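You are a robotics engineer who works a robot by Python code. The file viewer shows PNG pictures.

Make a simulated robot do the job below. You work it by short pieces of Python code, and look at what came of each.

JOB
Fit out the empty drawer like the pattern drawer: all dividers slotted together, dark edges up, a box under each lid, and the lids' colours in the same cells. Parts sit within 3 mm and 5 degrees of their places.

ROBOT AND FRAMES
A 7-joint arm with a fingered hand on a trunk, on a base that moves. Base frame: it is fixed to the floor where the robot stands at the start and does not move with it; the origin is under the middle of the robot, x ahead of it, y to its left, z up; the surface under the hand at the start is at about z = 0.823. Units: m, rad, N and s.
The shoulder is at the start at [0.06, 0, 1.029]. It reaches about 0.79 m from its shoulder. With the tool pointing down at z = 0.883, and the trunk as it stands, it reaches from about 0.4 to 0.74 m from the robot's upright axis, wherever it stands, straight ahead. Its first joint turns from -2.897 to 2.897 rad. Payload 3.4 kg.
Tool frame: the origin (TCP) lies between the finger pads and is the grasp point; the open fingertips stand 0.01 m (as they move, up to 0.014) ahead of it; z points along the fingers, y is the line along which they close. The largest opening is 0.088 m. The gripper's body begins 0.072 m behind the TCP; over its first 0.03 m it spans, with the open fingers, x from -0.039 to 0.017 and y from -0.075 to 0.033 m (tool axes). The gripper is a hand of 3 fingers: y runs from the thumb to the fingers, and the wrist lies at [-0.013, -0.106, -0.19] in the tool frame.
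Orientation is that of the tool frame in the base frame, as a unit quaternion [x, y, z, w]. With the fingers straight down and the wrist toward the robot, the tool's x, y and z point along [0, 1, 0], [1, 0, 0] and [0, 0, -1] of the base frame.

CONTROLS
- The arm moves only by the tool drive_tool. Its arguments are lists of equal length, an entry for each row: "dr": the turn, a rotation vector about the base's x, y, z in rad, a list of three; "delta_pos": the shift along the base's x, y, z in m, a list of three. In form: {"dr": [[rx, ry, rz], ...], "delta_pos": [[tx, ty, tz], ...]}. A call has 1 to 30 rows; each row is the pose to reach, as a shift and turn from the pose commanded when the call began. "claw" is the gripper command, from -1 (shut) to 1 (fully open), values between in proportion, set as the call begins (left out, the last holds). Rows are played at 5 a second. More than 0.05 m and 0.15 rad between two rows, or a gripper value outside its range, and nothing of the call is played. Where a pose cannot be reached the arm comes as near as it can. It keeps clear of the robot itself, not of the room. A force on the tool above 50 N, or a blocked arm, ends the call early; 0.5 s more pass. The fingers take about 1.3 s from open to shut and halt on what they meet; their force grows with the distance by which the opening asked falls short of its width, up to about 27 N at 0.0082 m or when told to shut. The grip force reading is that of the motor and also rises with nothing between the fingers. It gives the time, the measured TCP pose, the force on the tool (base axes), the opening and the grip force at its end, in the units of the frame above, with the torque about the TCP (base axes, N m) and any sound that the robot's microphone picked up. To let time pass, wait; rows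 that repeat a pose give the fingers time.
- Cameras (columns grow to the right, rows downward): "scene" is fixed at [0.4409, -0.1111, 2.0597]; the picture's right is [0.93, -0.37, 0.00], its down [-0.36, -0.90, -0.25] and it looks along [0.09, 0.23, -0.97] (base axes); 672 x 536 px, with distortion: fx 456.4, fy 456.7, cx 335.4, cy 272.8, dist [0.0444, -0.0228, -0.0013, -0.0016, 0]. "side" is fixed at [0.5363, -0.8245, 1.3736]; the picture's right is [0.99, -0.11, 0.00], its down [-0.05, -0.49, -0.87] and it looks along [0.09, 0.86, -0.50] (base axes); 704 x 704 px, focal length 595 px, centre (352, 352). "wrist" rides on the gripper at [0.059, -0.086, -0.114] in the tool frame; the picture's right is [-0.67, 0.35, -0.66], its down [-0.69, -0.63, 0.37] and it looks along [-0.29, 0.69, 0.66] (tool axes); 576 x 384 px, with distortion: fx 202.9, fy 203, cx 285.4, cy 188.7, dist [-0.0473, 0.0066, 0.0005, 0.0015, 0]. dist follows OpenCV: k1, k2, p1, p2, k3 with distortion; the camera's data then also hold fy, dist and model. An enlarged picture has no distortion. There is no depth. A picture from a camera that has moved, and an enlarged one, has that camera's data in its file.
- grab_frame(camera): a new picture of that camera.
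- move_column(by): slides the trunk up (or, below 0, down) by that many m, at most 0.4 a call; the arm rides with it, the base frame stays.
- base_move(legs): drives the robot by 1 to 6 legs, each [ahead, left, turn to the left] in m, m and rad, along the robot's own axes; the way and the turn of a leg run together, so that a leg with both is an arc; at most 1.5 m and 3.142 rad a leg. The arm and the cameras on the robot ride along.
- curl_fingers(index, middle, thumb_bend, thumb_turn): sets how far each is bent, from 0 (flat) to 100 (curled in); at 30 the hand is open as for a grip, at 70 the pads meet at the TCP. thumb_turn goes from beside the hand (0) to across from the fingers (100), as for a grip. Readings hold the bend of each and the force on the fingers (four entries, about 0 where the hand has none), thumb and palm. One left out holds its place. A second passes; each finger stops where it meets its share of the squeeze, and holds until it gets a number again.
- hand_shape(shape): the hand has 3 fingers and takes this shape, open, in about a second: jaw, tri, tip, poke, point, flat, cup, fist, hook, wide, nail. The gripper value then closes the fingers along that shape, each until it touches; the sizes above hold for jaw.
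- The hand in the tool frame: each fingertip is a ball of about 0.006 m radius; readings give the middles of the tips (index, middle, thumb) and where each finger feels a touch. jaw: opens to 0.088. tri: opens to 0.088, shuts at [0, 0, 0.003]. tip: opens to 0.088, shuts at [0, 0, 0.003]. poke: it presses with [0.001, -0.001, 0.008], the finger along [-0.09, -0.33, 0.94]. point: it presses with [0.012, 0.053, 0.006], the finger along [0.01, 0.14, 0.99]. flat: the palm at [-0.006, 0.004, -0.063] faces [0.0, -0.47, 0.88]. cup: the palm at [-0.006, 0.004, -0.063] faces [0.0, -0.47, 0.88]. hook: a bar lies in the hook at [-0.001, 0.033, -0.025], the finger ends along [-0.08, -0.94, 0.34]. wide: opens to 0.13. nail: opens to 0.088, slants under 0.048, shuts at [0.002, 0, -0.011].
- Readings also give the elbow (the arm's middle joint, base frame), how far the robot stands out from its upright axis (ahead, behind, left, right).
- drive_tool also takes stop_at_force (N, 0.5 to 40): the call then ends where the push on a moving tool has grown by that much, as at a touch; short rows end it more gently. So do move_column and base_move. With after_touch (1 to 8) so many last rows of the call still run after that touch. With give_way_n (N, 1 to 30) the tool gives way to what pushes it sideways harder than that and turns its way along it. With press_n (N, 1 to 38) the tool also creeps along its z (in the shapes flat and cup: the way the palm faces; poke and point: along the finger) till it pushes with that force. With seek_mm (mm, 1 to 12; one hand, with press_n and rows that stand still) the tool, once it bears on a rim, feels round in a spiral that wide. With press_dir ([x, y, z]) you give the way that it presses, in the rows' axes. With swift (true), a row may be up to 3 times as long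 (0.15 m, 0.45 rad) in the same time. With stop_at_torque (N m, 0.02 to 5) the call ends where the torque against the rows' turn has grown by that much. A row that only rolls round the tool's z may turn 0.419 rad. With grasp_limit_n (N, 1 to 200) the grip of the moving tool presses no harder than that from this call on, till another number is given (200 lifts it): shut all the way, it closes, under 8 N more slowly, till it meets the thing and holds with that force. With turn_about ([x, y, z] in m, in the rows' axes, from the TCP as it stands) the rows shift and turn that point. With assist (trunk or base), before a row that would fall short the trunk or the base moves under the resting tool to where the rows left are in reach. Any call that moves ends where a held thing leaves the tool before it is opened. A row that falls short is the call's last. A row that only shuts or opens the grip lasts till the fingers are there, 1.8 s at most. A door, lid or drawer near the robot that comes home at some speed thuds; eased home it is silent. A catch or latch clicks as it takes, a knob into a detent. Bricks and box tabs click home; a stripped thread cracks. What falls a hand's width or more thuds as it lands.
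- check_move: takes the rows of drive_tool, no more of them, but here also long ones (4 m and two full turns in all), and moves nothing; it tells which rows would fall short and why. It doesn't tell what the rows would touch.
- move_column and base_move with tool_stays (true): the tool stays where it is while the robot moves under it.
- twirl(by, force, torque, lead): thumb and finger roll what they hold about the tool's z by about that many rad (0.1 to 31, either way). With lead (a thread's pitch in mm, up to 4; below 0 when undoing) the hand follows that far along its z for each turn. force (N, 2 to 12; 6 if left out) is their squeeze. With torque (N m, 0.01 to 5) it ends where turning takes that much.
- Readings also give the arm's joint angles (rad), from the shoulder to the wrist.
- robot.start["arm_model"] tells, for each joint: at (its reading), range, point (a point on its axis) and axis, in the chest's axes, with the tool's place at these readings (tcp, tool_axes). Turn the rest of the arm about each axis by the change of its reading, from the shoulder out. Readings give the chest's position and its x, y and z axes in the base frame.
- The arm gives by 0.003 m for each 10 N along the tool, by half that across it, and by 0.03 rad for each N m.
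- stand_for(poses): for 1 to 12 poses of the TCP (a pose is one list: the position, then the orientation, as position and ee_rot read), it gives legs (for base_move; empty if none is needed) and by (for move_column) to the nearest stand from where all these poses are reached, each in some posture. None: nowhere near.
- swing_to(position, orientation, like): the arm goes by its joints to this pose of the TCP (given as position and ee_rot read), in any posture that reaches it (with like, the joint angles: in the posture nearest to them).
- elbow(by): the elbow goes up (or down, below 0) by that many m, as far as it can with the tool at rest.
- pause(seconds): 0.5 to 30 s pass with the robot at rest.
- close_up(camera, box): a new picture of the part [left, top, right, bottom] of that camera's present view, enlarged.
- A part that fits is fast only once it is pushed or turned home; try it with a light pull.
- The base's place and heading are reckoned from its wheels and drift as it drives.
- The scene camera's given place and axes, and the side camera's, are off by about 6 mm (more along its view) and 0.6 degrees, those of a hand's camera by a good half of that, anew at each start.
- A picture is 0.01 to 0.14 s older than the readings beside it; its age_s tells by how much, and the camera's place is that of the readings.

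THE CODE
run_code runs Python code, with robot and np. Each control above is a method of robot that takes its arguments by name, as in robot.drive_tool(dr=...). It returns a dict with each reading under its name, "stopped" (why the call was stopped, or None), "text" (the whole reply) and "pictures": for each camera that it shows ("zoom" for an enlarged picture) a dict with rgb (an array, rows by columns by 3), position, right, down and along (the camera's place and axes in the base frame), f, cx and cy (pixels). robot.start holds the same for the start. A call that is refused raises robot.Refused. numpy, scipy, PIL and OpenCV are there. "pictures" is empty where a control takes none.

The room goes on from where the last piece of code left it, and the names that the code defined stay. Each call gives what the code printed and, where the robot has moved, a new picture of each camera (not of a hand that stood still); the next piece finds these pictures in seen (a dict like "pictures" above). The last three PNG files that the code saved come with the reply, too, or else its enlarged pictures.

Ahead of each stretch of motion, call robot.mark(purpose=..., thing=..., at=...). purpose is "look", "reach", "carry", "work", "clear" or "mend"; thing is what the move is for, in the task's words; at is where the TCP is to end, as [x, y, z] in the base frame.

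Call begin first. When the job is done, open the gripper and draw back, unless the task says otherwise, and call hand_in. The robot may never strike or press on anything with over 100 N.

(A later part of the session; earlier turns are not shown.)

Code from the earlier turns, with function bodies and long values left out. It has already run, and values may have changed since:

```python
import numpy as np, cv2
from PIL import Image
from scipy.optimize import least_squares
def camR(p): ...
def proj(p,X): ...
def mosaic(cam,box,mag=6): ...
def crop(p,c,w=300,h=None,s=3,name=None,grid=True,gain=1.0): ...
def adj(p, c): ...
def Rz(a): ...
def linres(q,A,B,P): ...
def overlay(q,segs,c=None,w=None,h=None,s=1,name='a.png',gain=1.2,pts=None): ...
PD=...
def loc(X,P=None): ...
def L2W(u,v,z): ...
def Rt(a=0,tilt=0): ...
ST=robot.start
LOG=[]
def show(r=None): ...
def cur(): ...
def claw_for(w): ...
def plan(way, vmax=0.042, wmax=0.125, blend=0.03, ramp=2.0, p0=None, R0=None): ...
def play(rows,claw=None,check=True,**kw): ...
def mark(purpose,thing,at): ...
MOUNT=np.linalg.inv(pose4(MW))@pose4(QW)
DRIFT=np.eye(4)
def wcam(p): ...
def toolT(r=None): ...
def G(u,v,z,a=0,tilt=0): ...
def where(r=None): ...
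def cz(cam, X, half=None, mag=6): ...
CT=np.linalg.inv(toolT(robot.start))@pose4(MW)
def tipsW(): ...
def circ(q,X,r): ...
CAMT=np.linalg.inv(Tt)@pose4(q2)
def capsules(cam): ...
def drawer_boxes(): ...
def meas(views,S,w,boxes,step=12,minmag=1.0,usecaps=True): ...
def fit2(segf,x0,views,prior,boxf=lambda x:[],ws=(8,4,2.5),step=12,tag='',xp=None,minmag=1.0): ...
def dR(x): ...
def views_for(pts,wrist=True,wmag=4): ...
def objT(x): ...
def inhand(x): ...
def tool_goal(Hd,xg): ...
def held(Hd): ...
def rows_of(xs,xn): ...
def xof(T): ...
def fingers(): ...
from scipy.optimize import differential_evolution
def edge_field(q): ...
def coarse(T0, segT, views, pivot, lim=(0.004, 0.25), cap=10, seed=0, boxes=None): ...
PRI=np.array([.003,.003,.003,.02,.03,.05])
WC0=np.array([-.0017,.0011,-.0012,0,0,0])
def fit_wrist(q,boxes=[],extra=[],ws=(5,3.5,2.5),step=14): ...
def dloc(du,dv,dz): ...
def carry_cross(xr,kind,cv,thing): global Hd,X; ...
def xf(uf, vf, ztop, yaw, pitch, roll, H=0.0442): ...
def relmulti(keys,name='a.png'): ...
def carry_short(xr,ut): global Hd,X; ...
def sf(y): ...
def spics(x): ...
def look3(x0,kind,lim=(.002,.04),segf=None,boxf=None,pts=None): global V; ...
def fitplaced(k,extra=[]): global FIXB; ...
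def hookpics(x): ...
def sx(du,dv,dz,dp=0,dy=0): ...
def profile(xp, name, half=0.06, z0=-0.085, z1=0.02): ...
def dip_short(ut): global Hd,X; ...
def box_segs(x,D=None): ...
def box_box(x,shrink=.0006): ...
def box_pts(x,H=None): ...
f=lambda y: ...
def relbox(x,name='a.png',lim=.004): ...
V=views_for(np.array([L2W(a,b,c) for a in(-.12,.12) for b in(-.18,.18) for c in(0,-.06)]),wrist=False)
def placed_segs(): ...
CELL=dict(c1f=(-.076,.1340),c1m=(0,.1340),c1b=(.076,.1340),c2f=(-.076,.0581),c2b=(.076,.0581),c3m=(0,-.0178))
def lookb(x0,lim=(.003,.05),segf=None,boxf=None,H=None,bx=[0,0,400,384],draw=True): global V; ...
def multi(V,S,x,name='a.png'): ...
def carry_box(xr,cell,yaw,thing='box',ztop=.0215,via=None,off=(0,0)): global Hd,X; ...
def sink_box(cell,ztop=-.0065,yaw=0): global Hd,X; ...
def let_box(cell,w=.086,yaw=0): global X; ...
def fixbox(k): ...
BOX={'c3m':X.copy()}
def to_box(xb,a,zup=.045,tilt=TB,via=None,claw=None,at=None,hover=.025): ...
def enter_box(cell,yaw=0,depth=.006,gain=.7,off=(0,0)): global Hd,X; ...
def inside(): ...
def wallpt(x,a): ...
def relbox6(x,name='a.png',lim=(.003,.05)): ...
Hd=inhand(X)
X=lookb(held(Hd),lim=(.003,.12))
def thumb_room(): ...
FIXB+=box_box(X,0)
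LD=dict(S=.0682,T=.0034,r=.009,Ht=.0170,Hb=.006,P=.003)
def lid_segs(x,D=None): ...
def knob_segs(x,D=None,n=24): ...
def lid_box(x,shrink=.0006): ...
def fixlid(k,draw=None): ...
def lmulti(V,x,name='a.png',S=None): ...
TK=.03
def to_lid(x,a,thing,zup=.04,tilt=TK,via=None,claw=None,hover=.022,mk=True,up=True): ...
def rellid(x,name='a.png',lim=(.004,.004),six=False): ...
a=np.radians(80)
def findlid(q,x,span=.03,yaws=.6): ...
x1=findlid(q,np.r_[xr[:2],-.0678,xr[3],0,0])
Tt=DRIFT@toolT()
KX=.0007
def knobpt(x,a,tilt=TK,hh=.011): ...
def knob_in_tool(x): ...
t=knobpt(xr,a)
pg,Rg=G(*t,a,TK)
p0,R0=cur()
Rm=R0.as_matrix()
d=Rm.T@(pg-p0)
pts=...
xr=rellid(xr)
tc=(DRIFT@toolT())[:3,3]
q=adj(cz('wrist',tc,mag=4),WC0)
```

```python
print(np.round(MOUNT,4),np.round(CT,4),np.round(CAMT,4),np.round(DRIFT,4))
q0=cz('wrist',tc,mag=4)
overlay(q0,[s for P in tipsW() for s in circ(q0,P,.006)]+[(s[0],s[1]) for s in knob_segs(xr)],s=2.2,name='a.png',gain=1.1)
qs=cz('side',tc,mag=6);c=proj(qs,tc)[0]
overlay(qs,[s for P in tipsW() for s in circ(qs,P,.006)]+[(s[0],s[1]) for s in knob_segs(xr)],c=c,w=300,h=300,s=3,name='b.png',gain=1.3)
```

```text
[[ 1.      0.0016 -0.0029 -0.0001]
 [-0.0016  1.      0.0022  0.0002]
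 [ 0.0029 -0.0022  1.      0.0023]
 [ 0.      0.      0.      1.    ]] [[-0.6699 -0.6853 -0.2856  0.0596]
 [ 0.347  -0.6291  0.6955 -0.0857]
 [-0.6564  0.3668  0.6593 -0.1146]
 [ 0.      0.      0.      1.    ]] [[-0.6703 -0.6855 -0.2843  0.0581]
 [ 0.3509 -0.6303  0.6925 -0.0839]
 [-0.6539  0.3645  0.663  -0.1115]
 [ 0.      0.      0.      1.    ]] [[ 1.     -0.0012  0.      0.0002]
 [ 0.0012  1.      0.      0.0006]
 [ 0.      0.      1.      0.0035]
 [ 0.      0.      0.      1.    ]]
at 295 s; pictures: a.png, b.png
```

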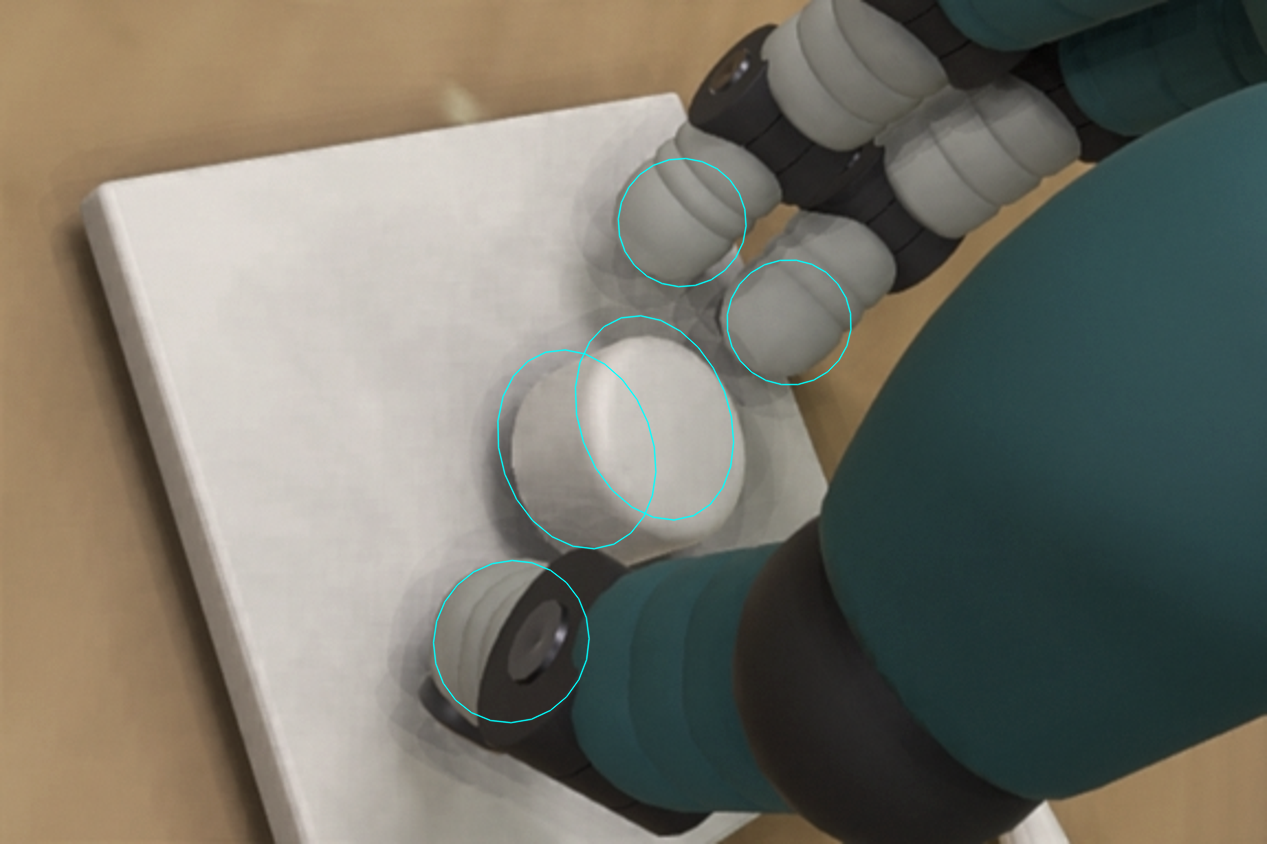

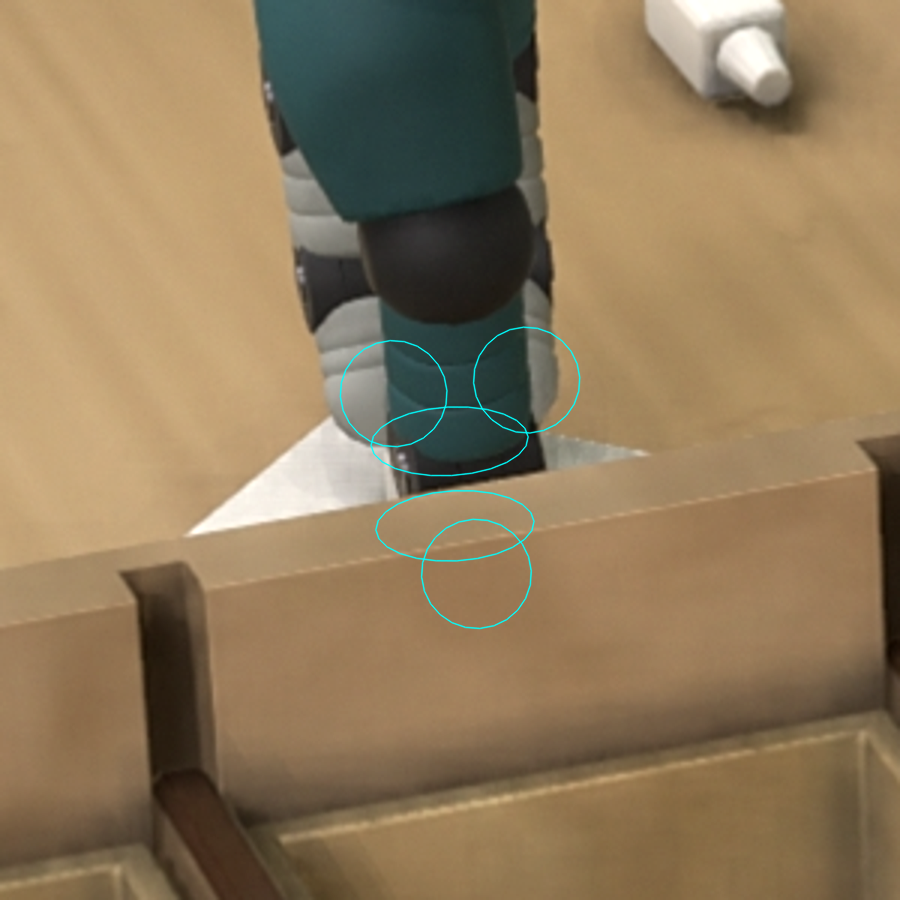

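```python
DRIFT[:3,3]+=WC0[:3];WC0=np.zeros(6)
KX=-.0002
k=knob_in_tool(xr);Rm=cur()[1].as_matrix();d=Rm@np.array([k[0]-KX-.0002,0,0])
r=play([np.r_[d,0,0,0]]*4,claw=-1,check=False,grasp_limit_n=5);show();fingers()
xr2=rellid(xr,lim=(.003,.12),six=True);knob_in_tool(xr2)
```

```text
knob in tool [-1.2 -2.6  1.6]
t 296.6 stop None pos [0.5125, 0.2556, 0.8425] F [-0.1, 0.6, 0.4] T [0.03, 0.0, 0.02] open 0.0089 grip 5.3
  tips [[0.0047, 0.0133, 0.004], [-0.0092, 0.013, 0.004], [-0.0002, -0.0101, 0.003]] touch [[0.0029, 0.0097, 0.0037], [-0.006, 0.0098, 0.004], [0.0003, -0.0062, 0.0034]] forces [4.2, 3.1, 0.0, 0.0, 5.8, 0.0] bend [62.0, 63.0, 67.0, 100.0]
   {'W': (118, 0.03, 1.0)}
  pose [ 27.8 298.3 -67.5 791.2  -3.    8.2]  seen - known mm [ 2.44  2.36  1.29 13.82 -2.99  8.16]
  knob in tool [-1.7  1.5  1. ]
at 297 s; pictures: scene, wrist, side, a.png
```

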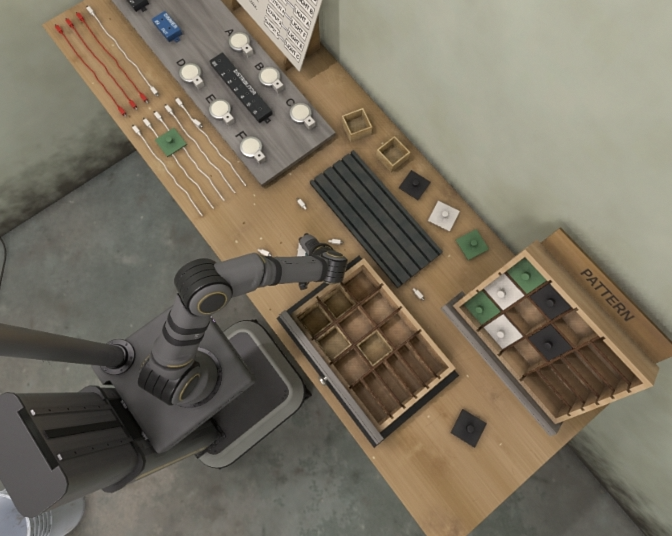

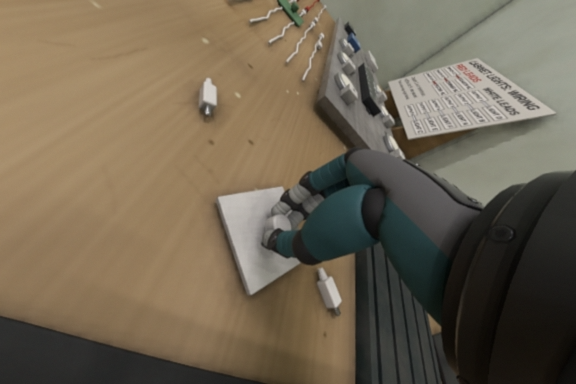

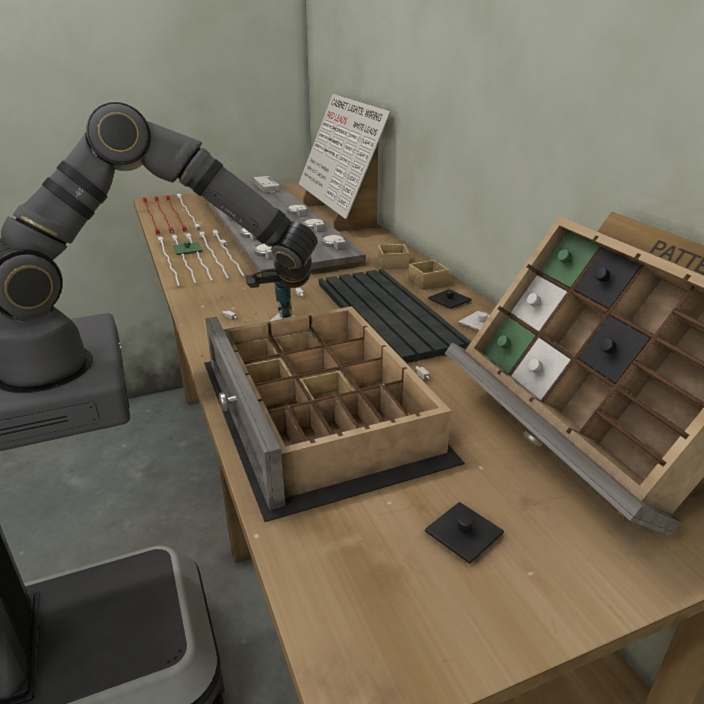

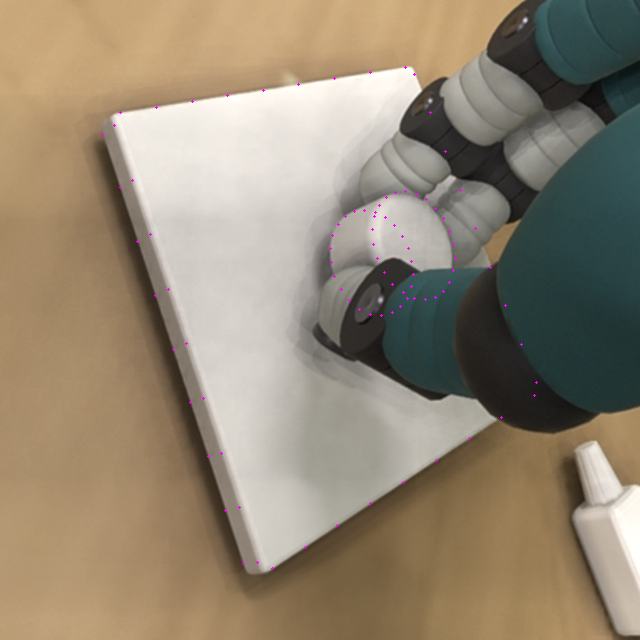

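```python
def lookl(x0,lim=(.003,.08),bx=[0,0,400,384]):
    global V
    V=views_for(box_pts(x0,.004),wrist=False)
    V['W']=fit_wrist(wcam(mosaic('wrist',bx,mag=4)),lid_box(x0,-.002),extra=placed_segs())
    T1=coarse(objT(x0),lambda T:lid_segs(xof(T)),V,(DRIFT@toolT())[:3,3],lim=lim,cap=6,boxes=lid_box(x0,.0017))
    x=fit2(lid_segs,xof(T1),V,PRI,boxf=lambda y:lid_box(y,.0012),ws=(4,2.5,2),step=8)
    C=np.array([loc(p) for p in box_pts(x,LD['T'])[1::2]])*1000
    print('  pose',np.round(x*1000,2),'\n  underside u',np.round([C[:,0].min(),C[:,0].max()],1),'v',np.round([C[:,1].min(),C[:,1].max()],1),'z',np.round([C[:,2].min(),C[:,2].max()],1))
    lmulti(V,x);return x
def carry_lid(x,cell,yaw,thing,off=(0,0),ztop=-.008,zup=.028,via=None,vmax=.036,wmax=.12):
    global Hd,X
    Hd=inhand(x);assert ST['grasp_force']>3
    p0,R0=cur();xg=np.array([CELL[cell][0]+off[0],CELL[cell][1]+off[1],ztop,yaw,0,0]);pg,Rg=tool_goal(Hd,xg)
    mark('carry',thing,tool_goal(Hd,np.array([*CELL[cell],-.0223,yaw,0,0]))[0])
    rows=plan([(p0+[0,0,zup-x[2]],R0)]+(via or [])+[(pg+[0,0,zup-ztop],Rg),(pg,Rg)],blend=[.04]+[.08]*len(via or [])+[.018],vmax=vmax,wmax=wmax,ramp=3);print(len(rows))
    r=play(rows);show();print(where(),ST['joint angles']);fingers()
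X=np.r_[xr2[:4],0,0]
carry_lid(X,'c2f',0,'white lid',off=(.006,0))
print(np.round(held(Hd)*1000,1))
X=lookl(held(Hd))
```

```text
14
t 300.1 stop None pos [0.4851, -0.0007, 0.9029] F [0.2, 0.4, -0.4] T [0.02, -0.02, 0.03] open 0.0083 grip 5.0
(array([-0.072 ,  0.0588,  0.0049]), array([ 0.0069, -0.0329,  0.6068])) [-0.131, 0.34, -0.944, 2.107, 1.154, 1.073, -2.1]
  tips [[0.0061, 0.0129, 0.0044], [-0.0101, 0.0116, 0.0032], [0.0006, -0.0107, 0.0029]] touch [[0.004, 0.0083, 0.0046], [-0.0072, 0.0087, 0.0028], [0.0004, -0.0061, 0.003]] forces [4.1, 2.5, 0.0, 0.0, 6.2, 0.0] bend [63.0, 65.0, 67.0, 100.0]
[-69.8  58.2  -7.1   0.3  -1.3  -4.4]
  wrist n 285 med 0.15 inl 0.86 corr [ 0.1771  0.0122  0.083  -0.701   0.0316  0.9164]
   {'S': (7, 1.34, 0.43), 'D': (71, 0.53, 0.82), 'W': (97, 0.56, 0.81)}
  pose [-70.08  57.67  -7.72  -4.55  44.77  -5.82] 
  underside u [-104.2  -35.9] v [23.7 92. ] z [-13.4 -10. ]
at 300 s; pictures: scene, wrist, side, a.png
```

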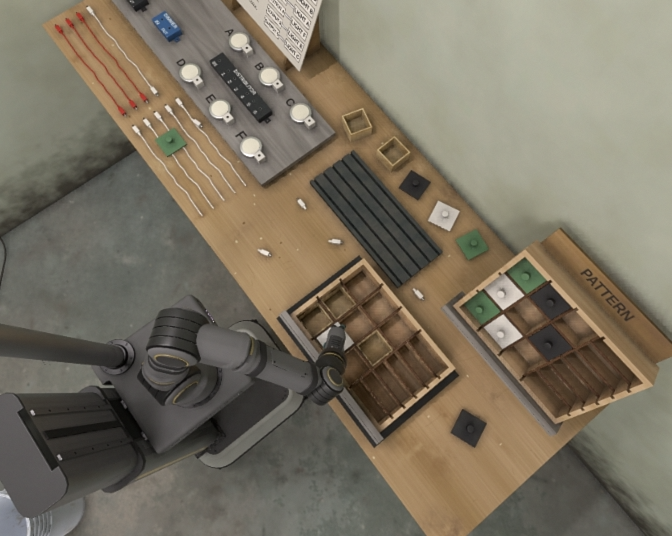

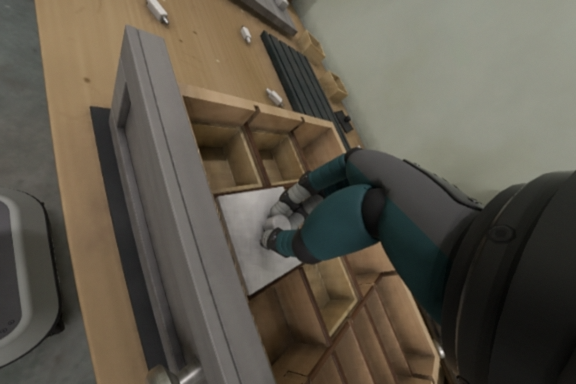

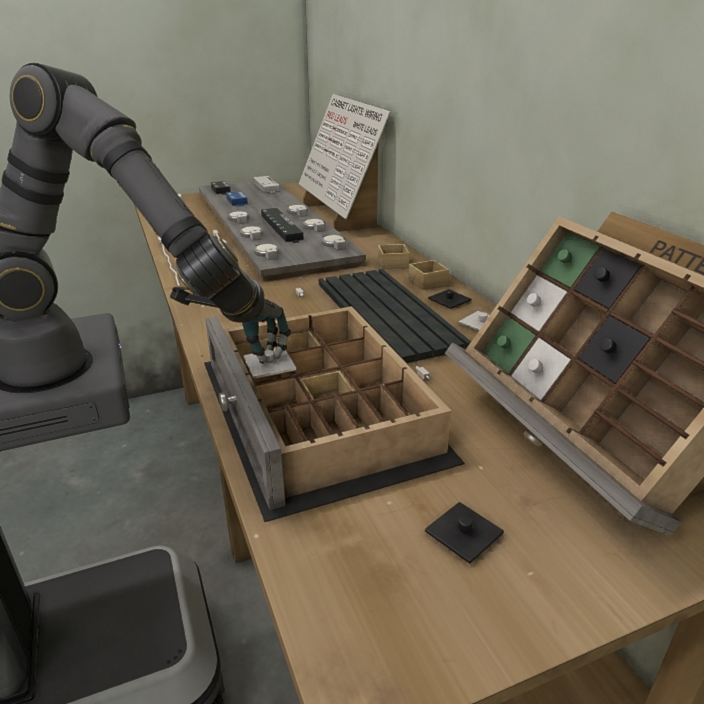

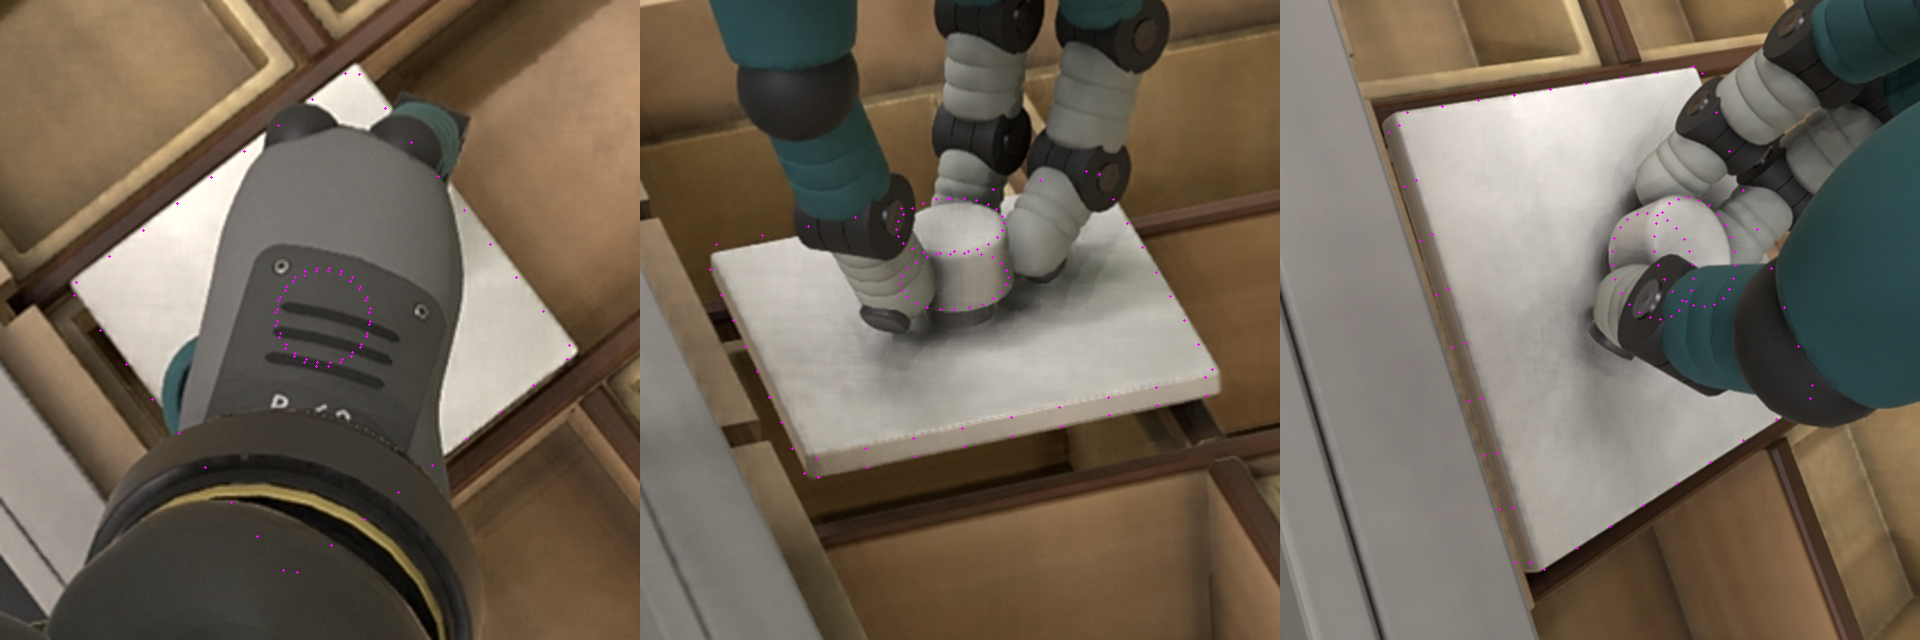

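```python
print(PRI)
x=fit2(lid_segs,held(Hd),V,PRI,boxf=lambda y:lid_box(y,.0012),ws=(5,3,2),step=8);print(np.round(x*1000,1));lmulti(V,x)
```

```text
[0.003 0.003 0.003 0.02  0.03  0.05 ]
   {'S': (12, 0.35, 0.92), 'D': (62, 0.23, 0.81), 'W': (89, 0.39, 0.83)}
[-70.2  58.3  -7.  -17.4 -33.2 -11.2]
at 300 s; pictures: a.png
```

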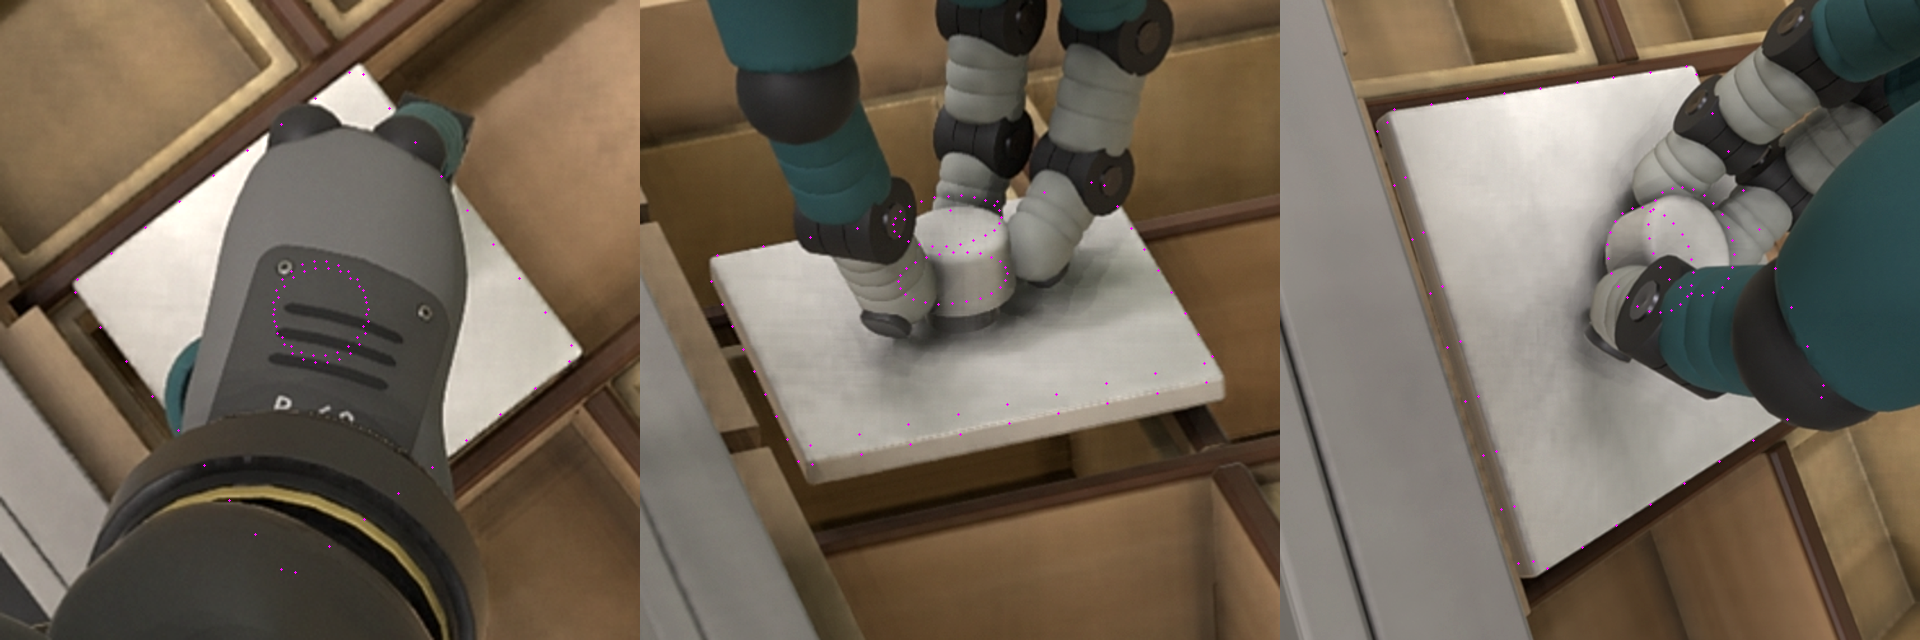

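```python
import io,contextlib
def fitl_once(x0,V,ws=(5,3,2),pri=np.array([.004,.004,.004,.06,.06,.06]),segf=None,boxf=None):
    segf=segf or lid_segs;boxf=boxf or lid_box
    x=np.array(x0,float);xp=x.copy()
    for w in ws:
        S=segf(x);bx=drawer_boxes()+FIXB+boxf(x,.0012);M=[]
        for k,q in V.items(): M+=meas({k:q},S,w,bx,8,1.5,usecaps=(k=='W'))
        sig=.5*max(1,w/3)
        def res(y):
            S=segf(y);return np.concatenate([linres(V[k],S[i][0],S[i][1],P)/sig*min(1,(12/len(P))**.25) for k,i,P in M]+[(y-xp)/pri])
        x=least_squares(res,x,loss='cauchy',x_scale=1e-3).x
    S=segf(x);rr={k:np.concatenate([linres(V[k],S[i][0],S[i][1],P) for kk,i,P in M if kk==k]+[[]]) for k in V}
    sc=sum(np.exp(-(r/.5)**2).sum() for r in rr.values())
    return x,sc,{k:(len(r),round(float(np.median(np.abs(r))),2)) for k,r in rr.items() if len(r)}
def fitl(x0,V,extra=[],d=.04):
    out=[]
    for s in [x0]+list(extra)+[x0+np.array([0,0,0,0,i*d,j*d]) for i,j in((1,0),(-1,0),(0,1),(0,-1),(1,1),(-1,-1),(1,-1),(-1,1))]:
        out.append(fitl_once(s,V))
    out.sort(key=lambda o:-o[1]);b=fitl_once(out[0][0],V,ws=(3,2))
    if b[1]<out[0][1]: b=out[0]
    print('  scores',[int(o[1]) for o in out],b[2]);return b[0]
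x=fitl(held(Hd),V,[X]);print(np.round(x*1000,1));lmulti(V,x)
```

```text
scores [107, 106, 105, 102, 99, 95, 90, 90, 89, 79] {'S': (44, 0.38), 'D': (68, 0.24), 'W': (87, 0.35)}
[-70.   58.2  -6.8 -27.7 -31.  -16.1]
at 300 s; pictures: a.png
```

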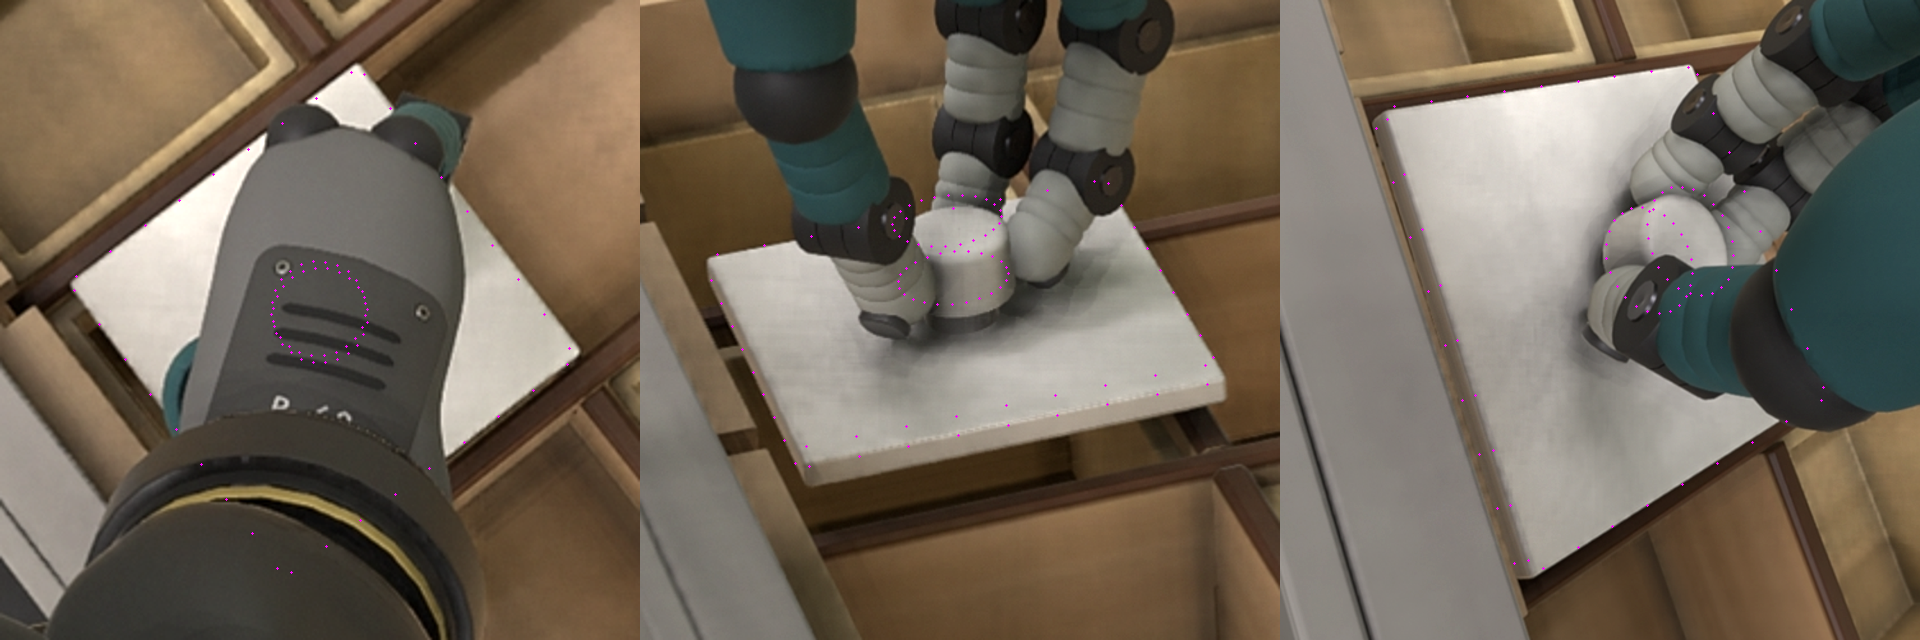

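```python
def croptf(q,x):
    uv=proj(q,box_pts(x,.003));c=(uv.min(0)+uv.max(0))/2;w=int((uv.max(0)-uv.min(0)).max()*1.25);s=640/w
    return np.array([int(c[0]-w/2),int(c[1]-w/2)]),s
def cornerfit(x,picks):
    # picks: (px,py,depth) in the last lmulti picture drawn for x; matched to the nearest corner
    ks=list(V);obs=[]
    def corner(y,i,j,dz): return L2W(*(np.array(y[:3])+dR(y)@[i*.0339,j*.0339,dz]))
    for px,py,dz in picks:
        k=ks[int(px//640)];o,s=croptf(V[k],x);uv=(np.array([px%640,py])+.5)/s-.5+o
        ij=min([(i,j) for i in(1,-1) for j in(1,-1)],key=lambda t:np.linalg.norm(proj(V[k],corner(x,*t,dz))[0]-uv));obs.append((k,ij,dz,uv,s))
    res=lambda y:np.concatenate([(proj(V[k],corner(y,*ij,dz))[0]-uv)*s for k,ij,dz,uv,s in obs])
    s=least_squares(res,x,x_scale=1e-3,loss='soft_l1',f_scale=3);print('  corner res px',np.round(s.fun,0));return s.x
y=cornerfit(x,[(356,63,0),(71,286,0),(581,352,0),(707,260,0),(808,462,0),(1226,377,0),(1226,400,-.004),(812,487,-.004),(1386,113,0),(1696,64,0),(1532,573,0)]);print(np.round(y*1000,1))
y2,sc,inf=fitl_once(y,V,ws=(2.5,2));print(np.round(y2*1000,1),sc,inf);lmulti(V,y2)
```

```text
corner res px [ 2.  1.  1. -1. -1. -2.  1. -2.  0.  3. -0. -0.  1. -2. -2. -1. -0. -0. -4.  0. -0.  3.]
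[-69.1  58.   -8.7  -6.8  12.1  -8.1]
[-69.2  57.9  -8.5   2.5  24.6  -5.2] 103.09235178127504 {'S': (47, 0.72), 'D': (82, 0.39), 'W': (75, 0.18)}
at 300 s; pictures: a.png
```

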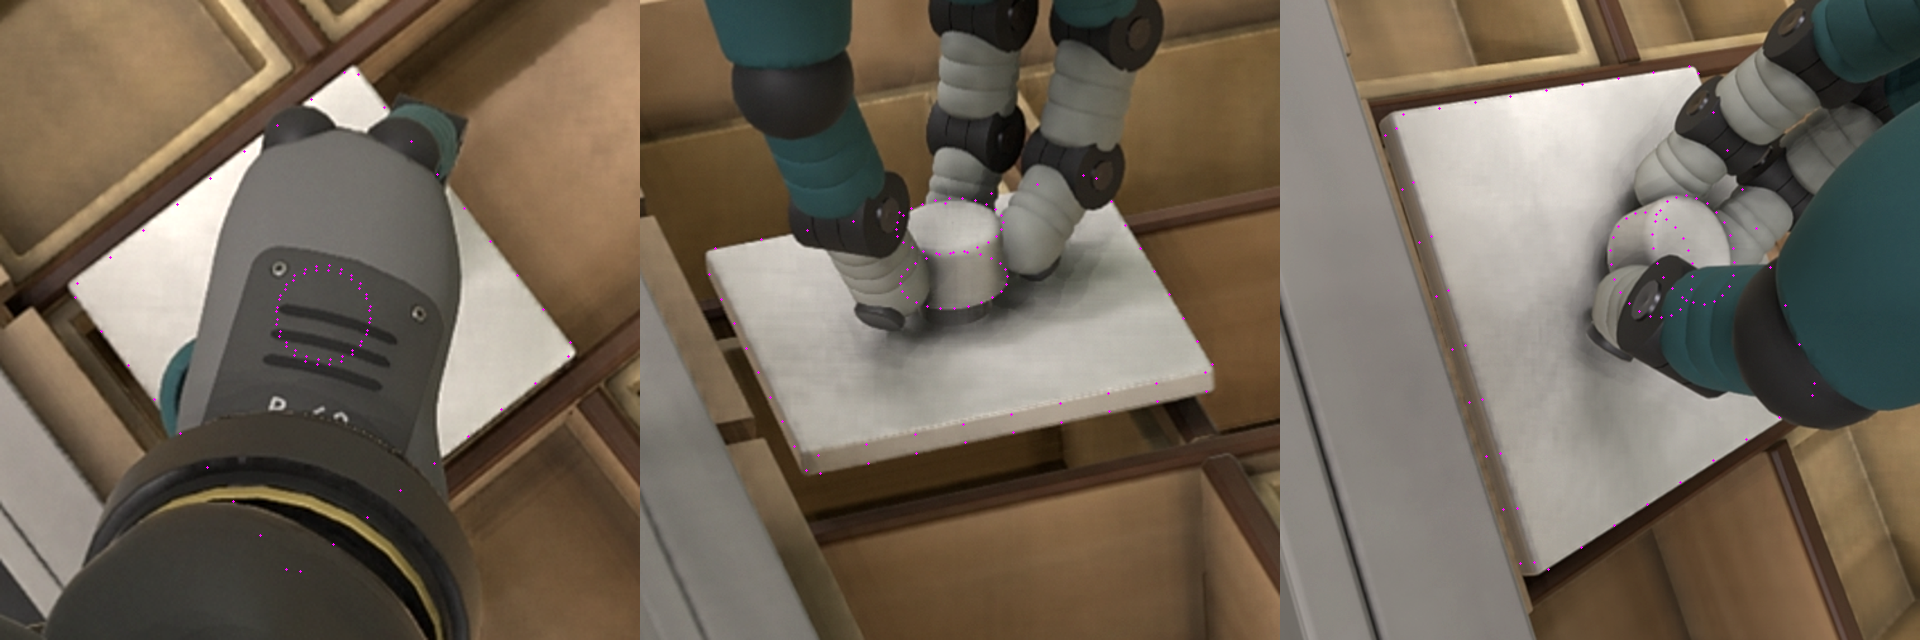

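```python
X=(y+y2)/2
print({k:np.round(v*1000,1).tolist() for k,v in BOX.items()})
def seat_lid(cell,yaw=0,gain=.7,off=(0,0),zend=-.0232,f=3):
    global X,Hd
    Hd=inhand(X);u,v=(np.array(CELL[cell])+BOX[cell][:2])/2+off;k=1-gain
    g=lambda z:np.array([u,v,z,yaw+(X[3]-yaw)*k,X[4]*k,X[5]*k])
    z1=min(X[2]-.001,-.013)
    xs=[X+(g(z1)-X)*.3,X+(g(z1)-X)*.75,g(z1),g(-.0155),g(-.018),g(-.0205),g(zend)]
    r=play(rows_of(np.array(xs),X),stop_at_force=f);show();fingers();print('  predicted',np.round(held(Hd)*1000,1))
def lookl(x0,bx=[0,0,400,384],name='a.png'):
    global V
    V=views_for(box_pts(x0,.004),wrist=False)
    V['W']=fit_wrist(wcam(mosaic('wrist',bx,mag=4)),lid_box(x0,-.002),extra=placed_segs())
    x,sc,inf=fitl_once(x0,V,ws=(4,3,2));print('  pose',np.round(x*1000,1),int(sc),inf)
    lmulti(V,x,name);return x
seat_lid('c2f')
X=lookl(held(Hd))
```

```text
{'c3m': [-0.1, -17.6, -26.3, -11.4, -1.2, 2.1], 'c2f': [-75.7, 58.7, -26.3, 2.6, 1.9, -1.3], 'c1m': [-0.1, 133.6, -26.2, 2.2, 1.1, 4.2], 'c1f': [-76.9, 134.6, -25.5, 1571.2, 0.2, 0.5]}
t 302.1 stop stopped in row 7: the force on the tool changed by as much as was asked; the commanded pose now lies on the row's line, as far along as the tool got pos [0.477, -0.0027, 0.8911] F [0.4, -0.6, -0.5] T [0.0, 0.03, 0.0] open 0.0084 grip 4.6
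  tips [[0.0047, 0.0123, 0.0039], [-0.0086, 0.0125, 0.0031], [0.0006, -0.0107, 0.0029]] touch [[0.0039, 0.0085, 0.004], [-0.007, 0.0091, 0.0041], [-0.0001, -0.008, 0.0026]] forces [4.8, 3.7, 0.0, 0.1, 6.4, 0.1] bend [64.0, 65.0, 67.0, 100.0]
  predicted [-77.6  58.2 -20.4  -3.   10.2  -0.8]
  wrist n 160 med 0.14 inl 0.89 corr [ 0.2087 -0.547   0.1489  1.7792  1.9026  0.6568]
  pose [-76.3  58.5 -19.7   2.2  -9.1 -19.4] 70 {'S': (46, 0.27), 'D': (31, 0.16), 'W': (19, 0.03)}
at 302 s; pictures: scene, wrist, side, a.png
```

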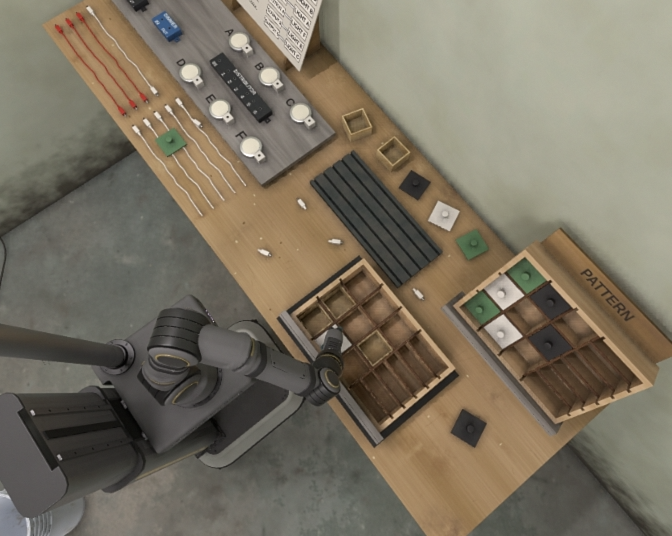

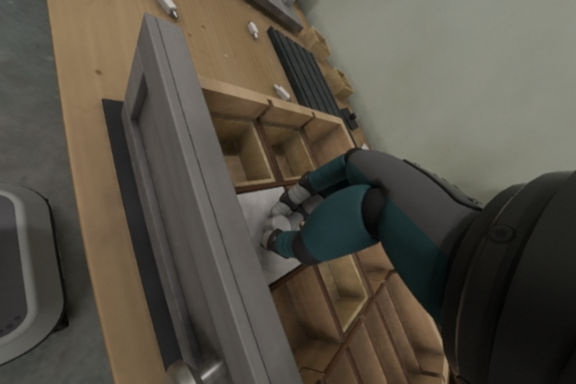

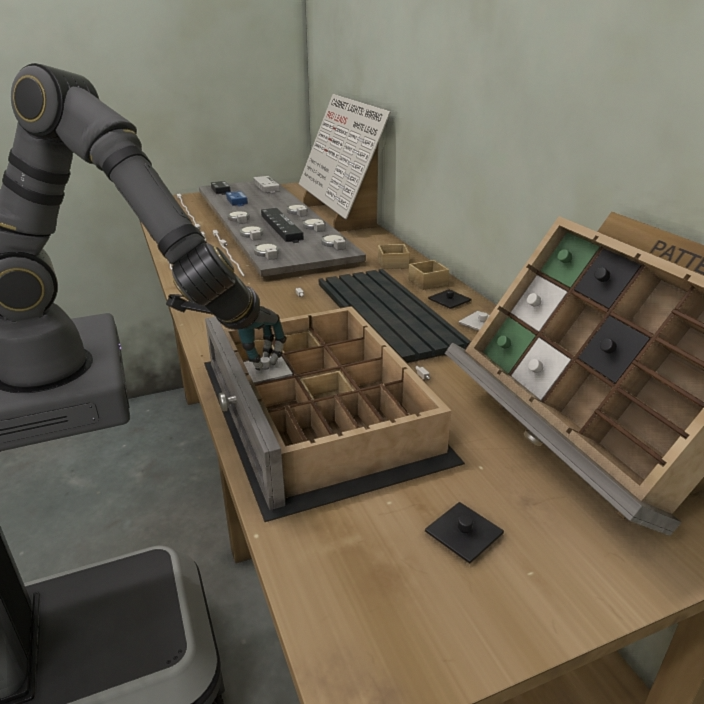

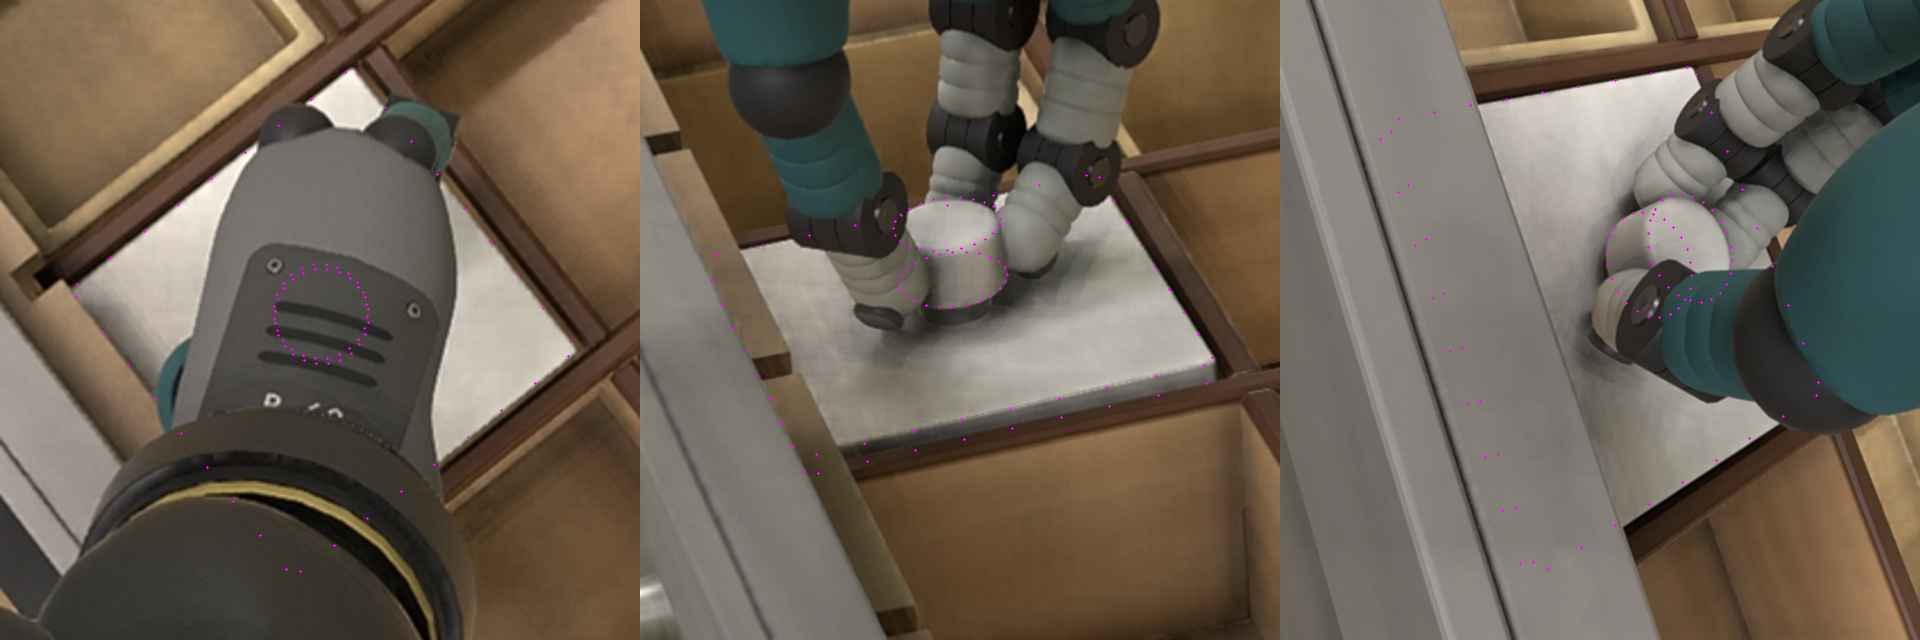

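```python
P=L2W(-.05,.035,-.021);q=cz('side',P);c=proj(q,P)[0];im1,_=crop(q,c,w=420,h=300,s=2.4,gain=1.4)
pp=robot.close_up(camera='side',box=[490,310,607,427])['pictures']['zoom']['rgb']
im2=np.array(Image.fromarray(pp).resize((720,720),Image.BICUBIC))
Image.fromarray(np.concatenate([im1[:720],im2],1)).save('a.png')
print(np.round([LOG[-1]['position'],LOG[-2]['position']],4));print(ST['text'][:400])
```

```text
[[ 0.477  -0.0027  0.8911]
 [ 0.4851 -0.0007  0.9029]]
time_s: 302.1
position: [0.477, -0.0027, 0.8911]
ee_rot: [0.334, 0.942, 0.01, 0.007]
contact_force: [0.4, -0.6, -0.5]
wrist_torque: [0.0, 0.03, 0.0]
opening: 0.0084
grasp_force: 4.6
shape: jaw
bend: [64.0, 65.0, 67.0, 100.0]
finger forces: [4.8, 3.7, 0.0, 0.1, 6.4, 0.1]
fingertips: [[0.0047, 0.0123, 0.0039], [-0.0086, 0.0125, 0.0031], [0.0006, -0.0107, 0.0029]]
touch: [[0.0039, 0.0085, 0.004], [-0
at 302 s; pictures: a.png
```

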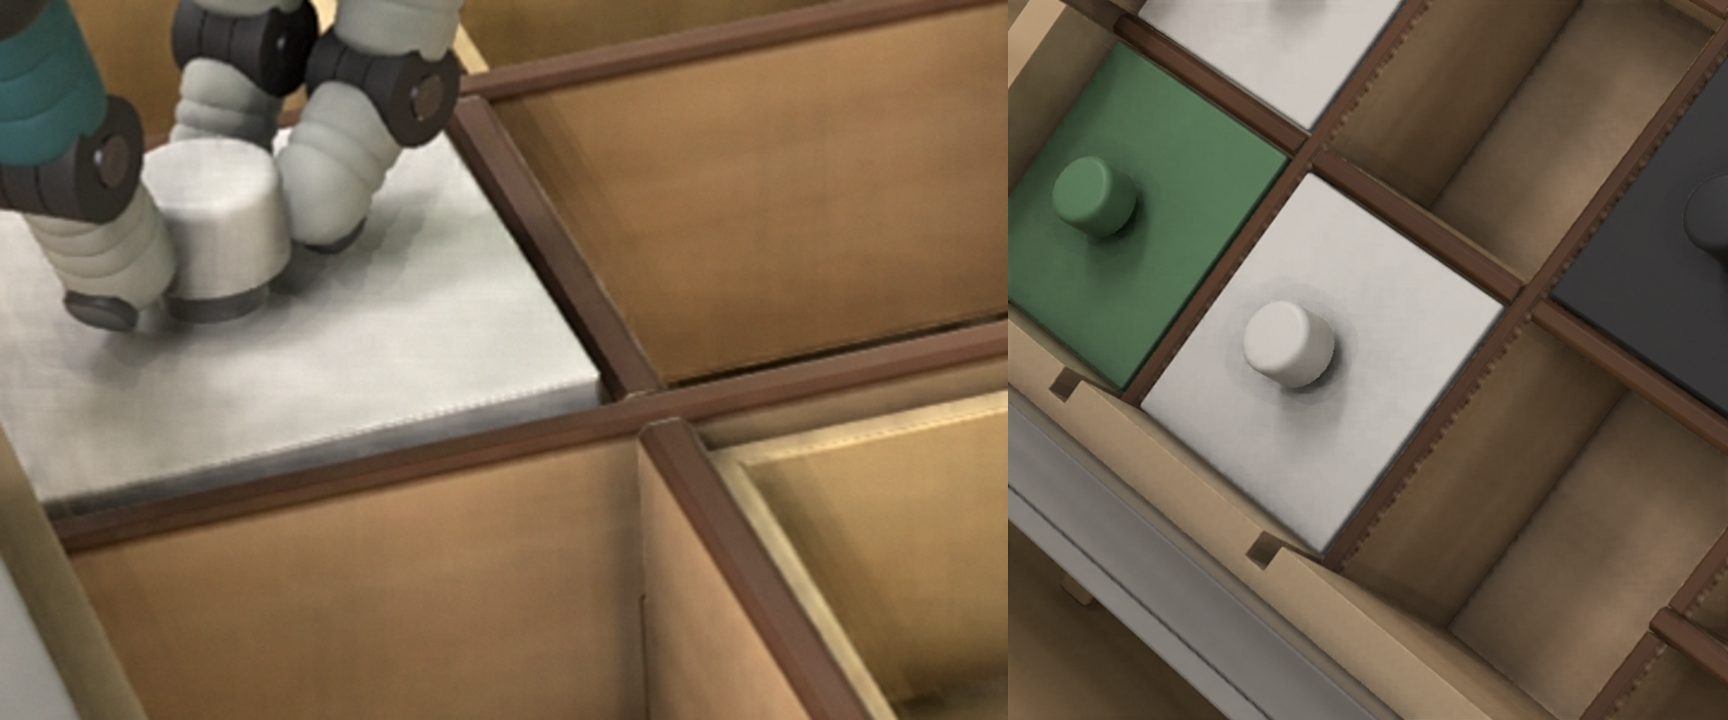

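```python
Hd=inhand(X)
r=play([dloc(.001,.0003,0),dloc(.0013,.0004,-.001),dloc(.0013,.0004,-.0023),dloc(.0013,.0004,-.0036)],stop_at_force=4,check=False);show();fingers();print(np.round(held(Hd)*1000,1))
X=lookl(held(Hd))
```

```text
t 303.2 stop None pos [0.4789, -0.0012, 0.8899] F [0.5, -0.6, 3.2] T [0.01, -0.02, -0.01] open 0.0084 grip 5.4
  tips [[0.0047, 0.0123, 0.0039], [-0.0086, 0.0125, 0.0031], [0.0006, -0.0107, 0.0029]] touch [[0.0034, 0.0083, 0.0041], [-0.0065, 0.0094, 0.0042], [-0.0002, -0.0077, 0.0031]] forces [4.6, 3.9, 0.0, 0.1, 7.0, 0.1] bend [64.0, 65.0, 67.0, 100.0]
[-74.   59.4 -20.9   2.2  -7.5 -20.6]
  wrist n 160 med 0.14 inl 0.88 corr [ 0.3293 -0.508   0.233   1.0874  1.9611  1.2988]
  pose [-74.6  59.  -21.    1.9   7.5   2.3] 90 {'S': (54, 0.51), 'D': (50, 0.11), 'W': (20, 0.04)}
at 303 s; pictures: scene, wrist, side, a.png
```

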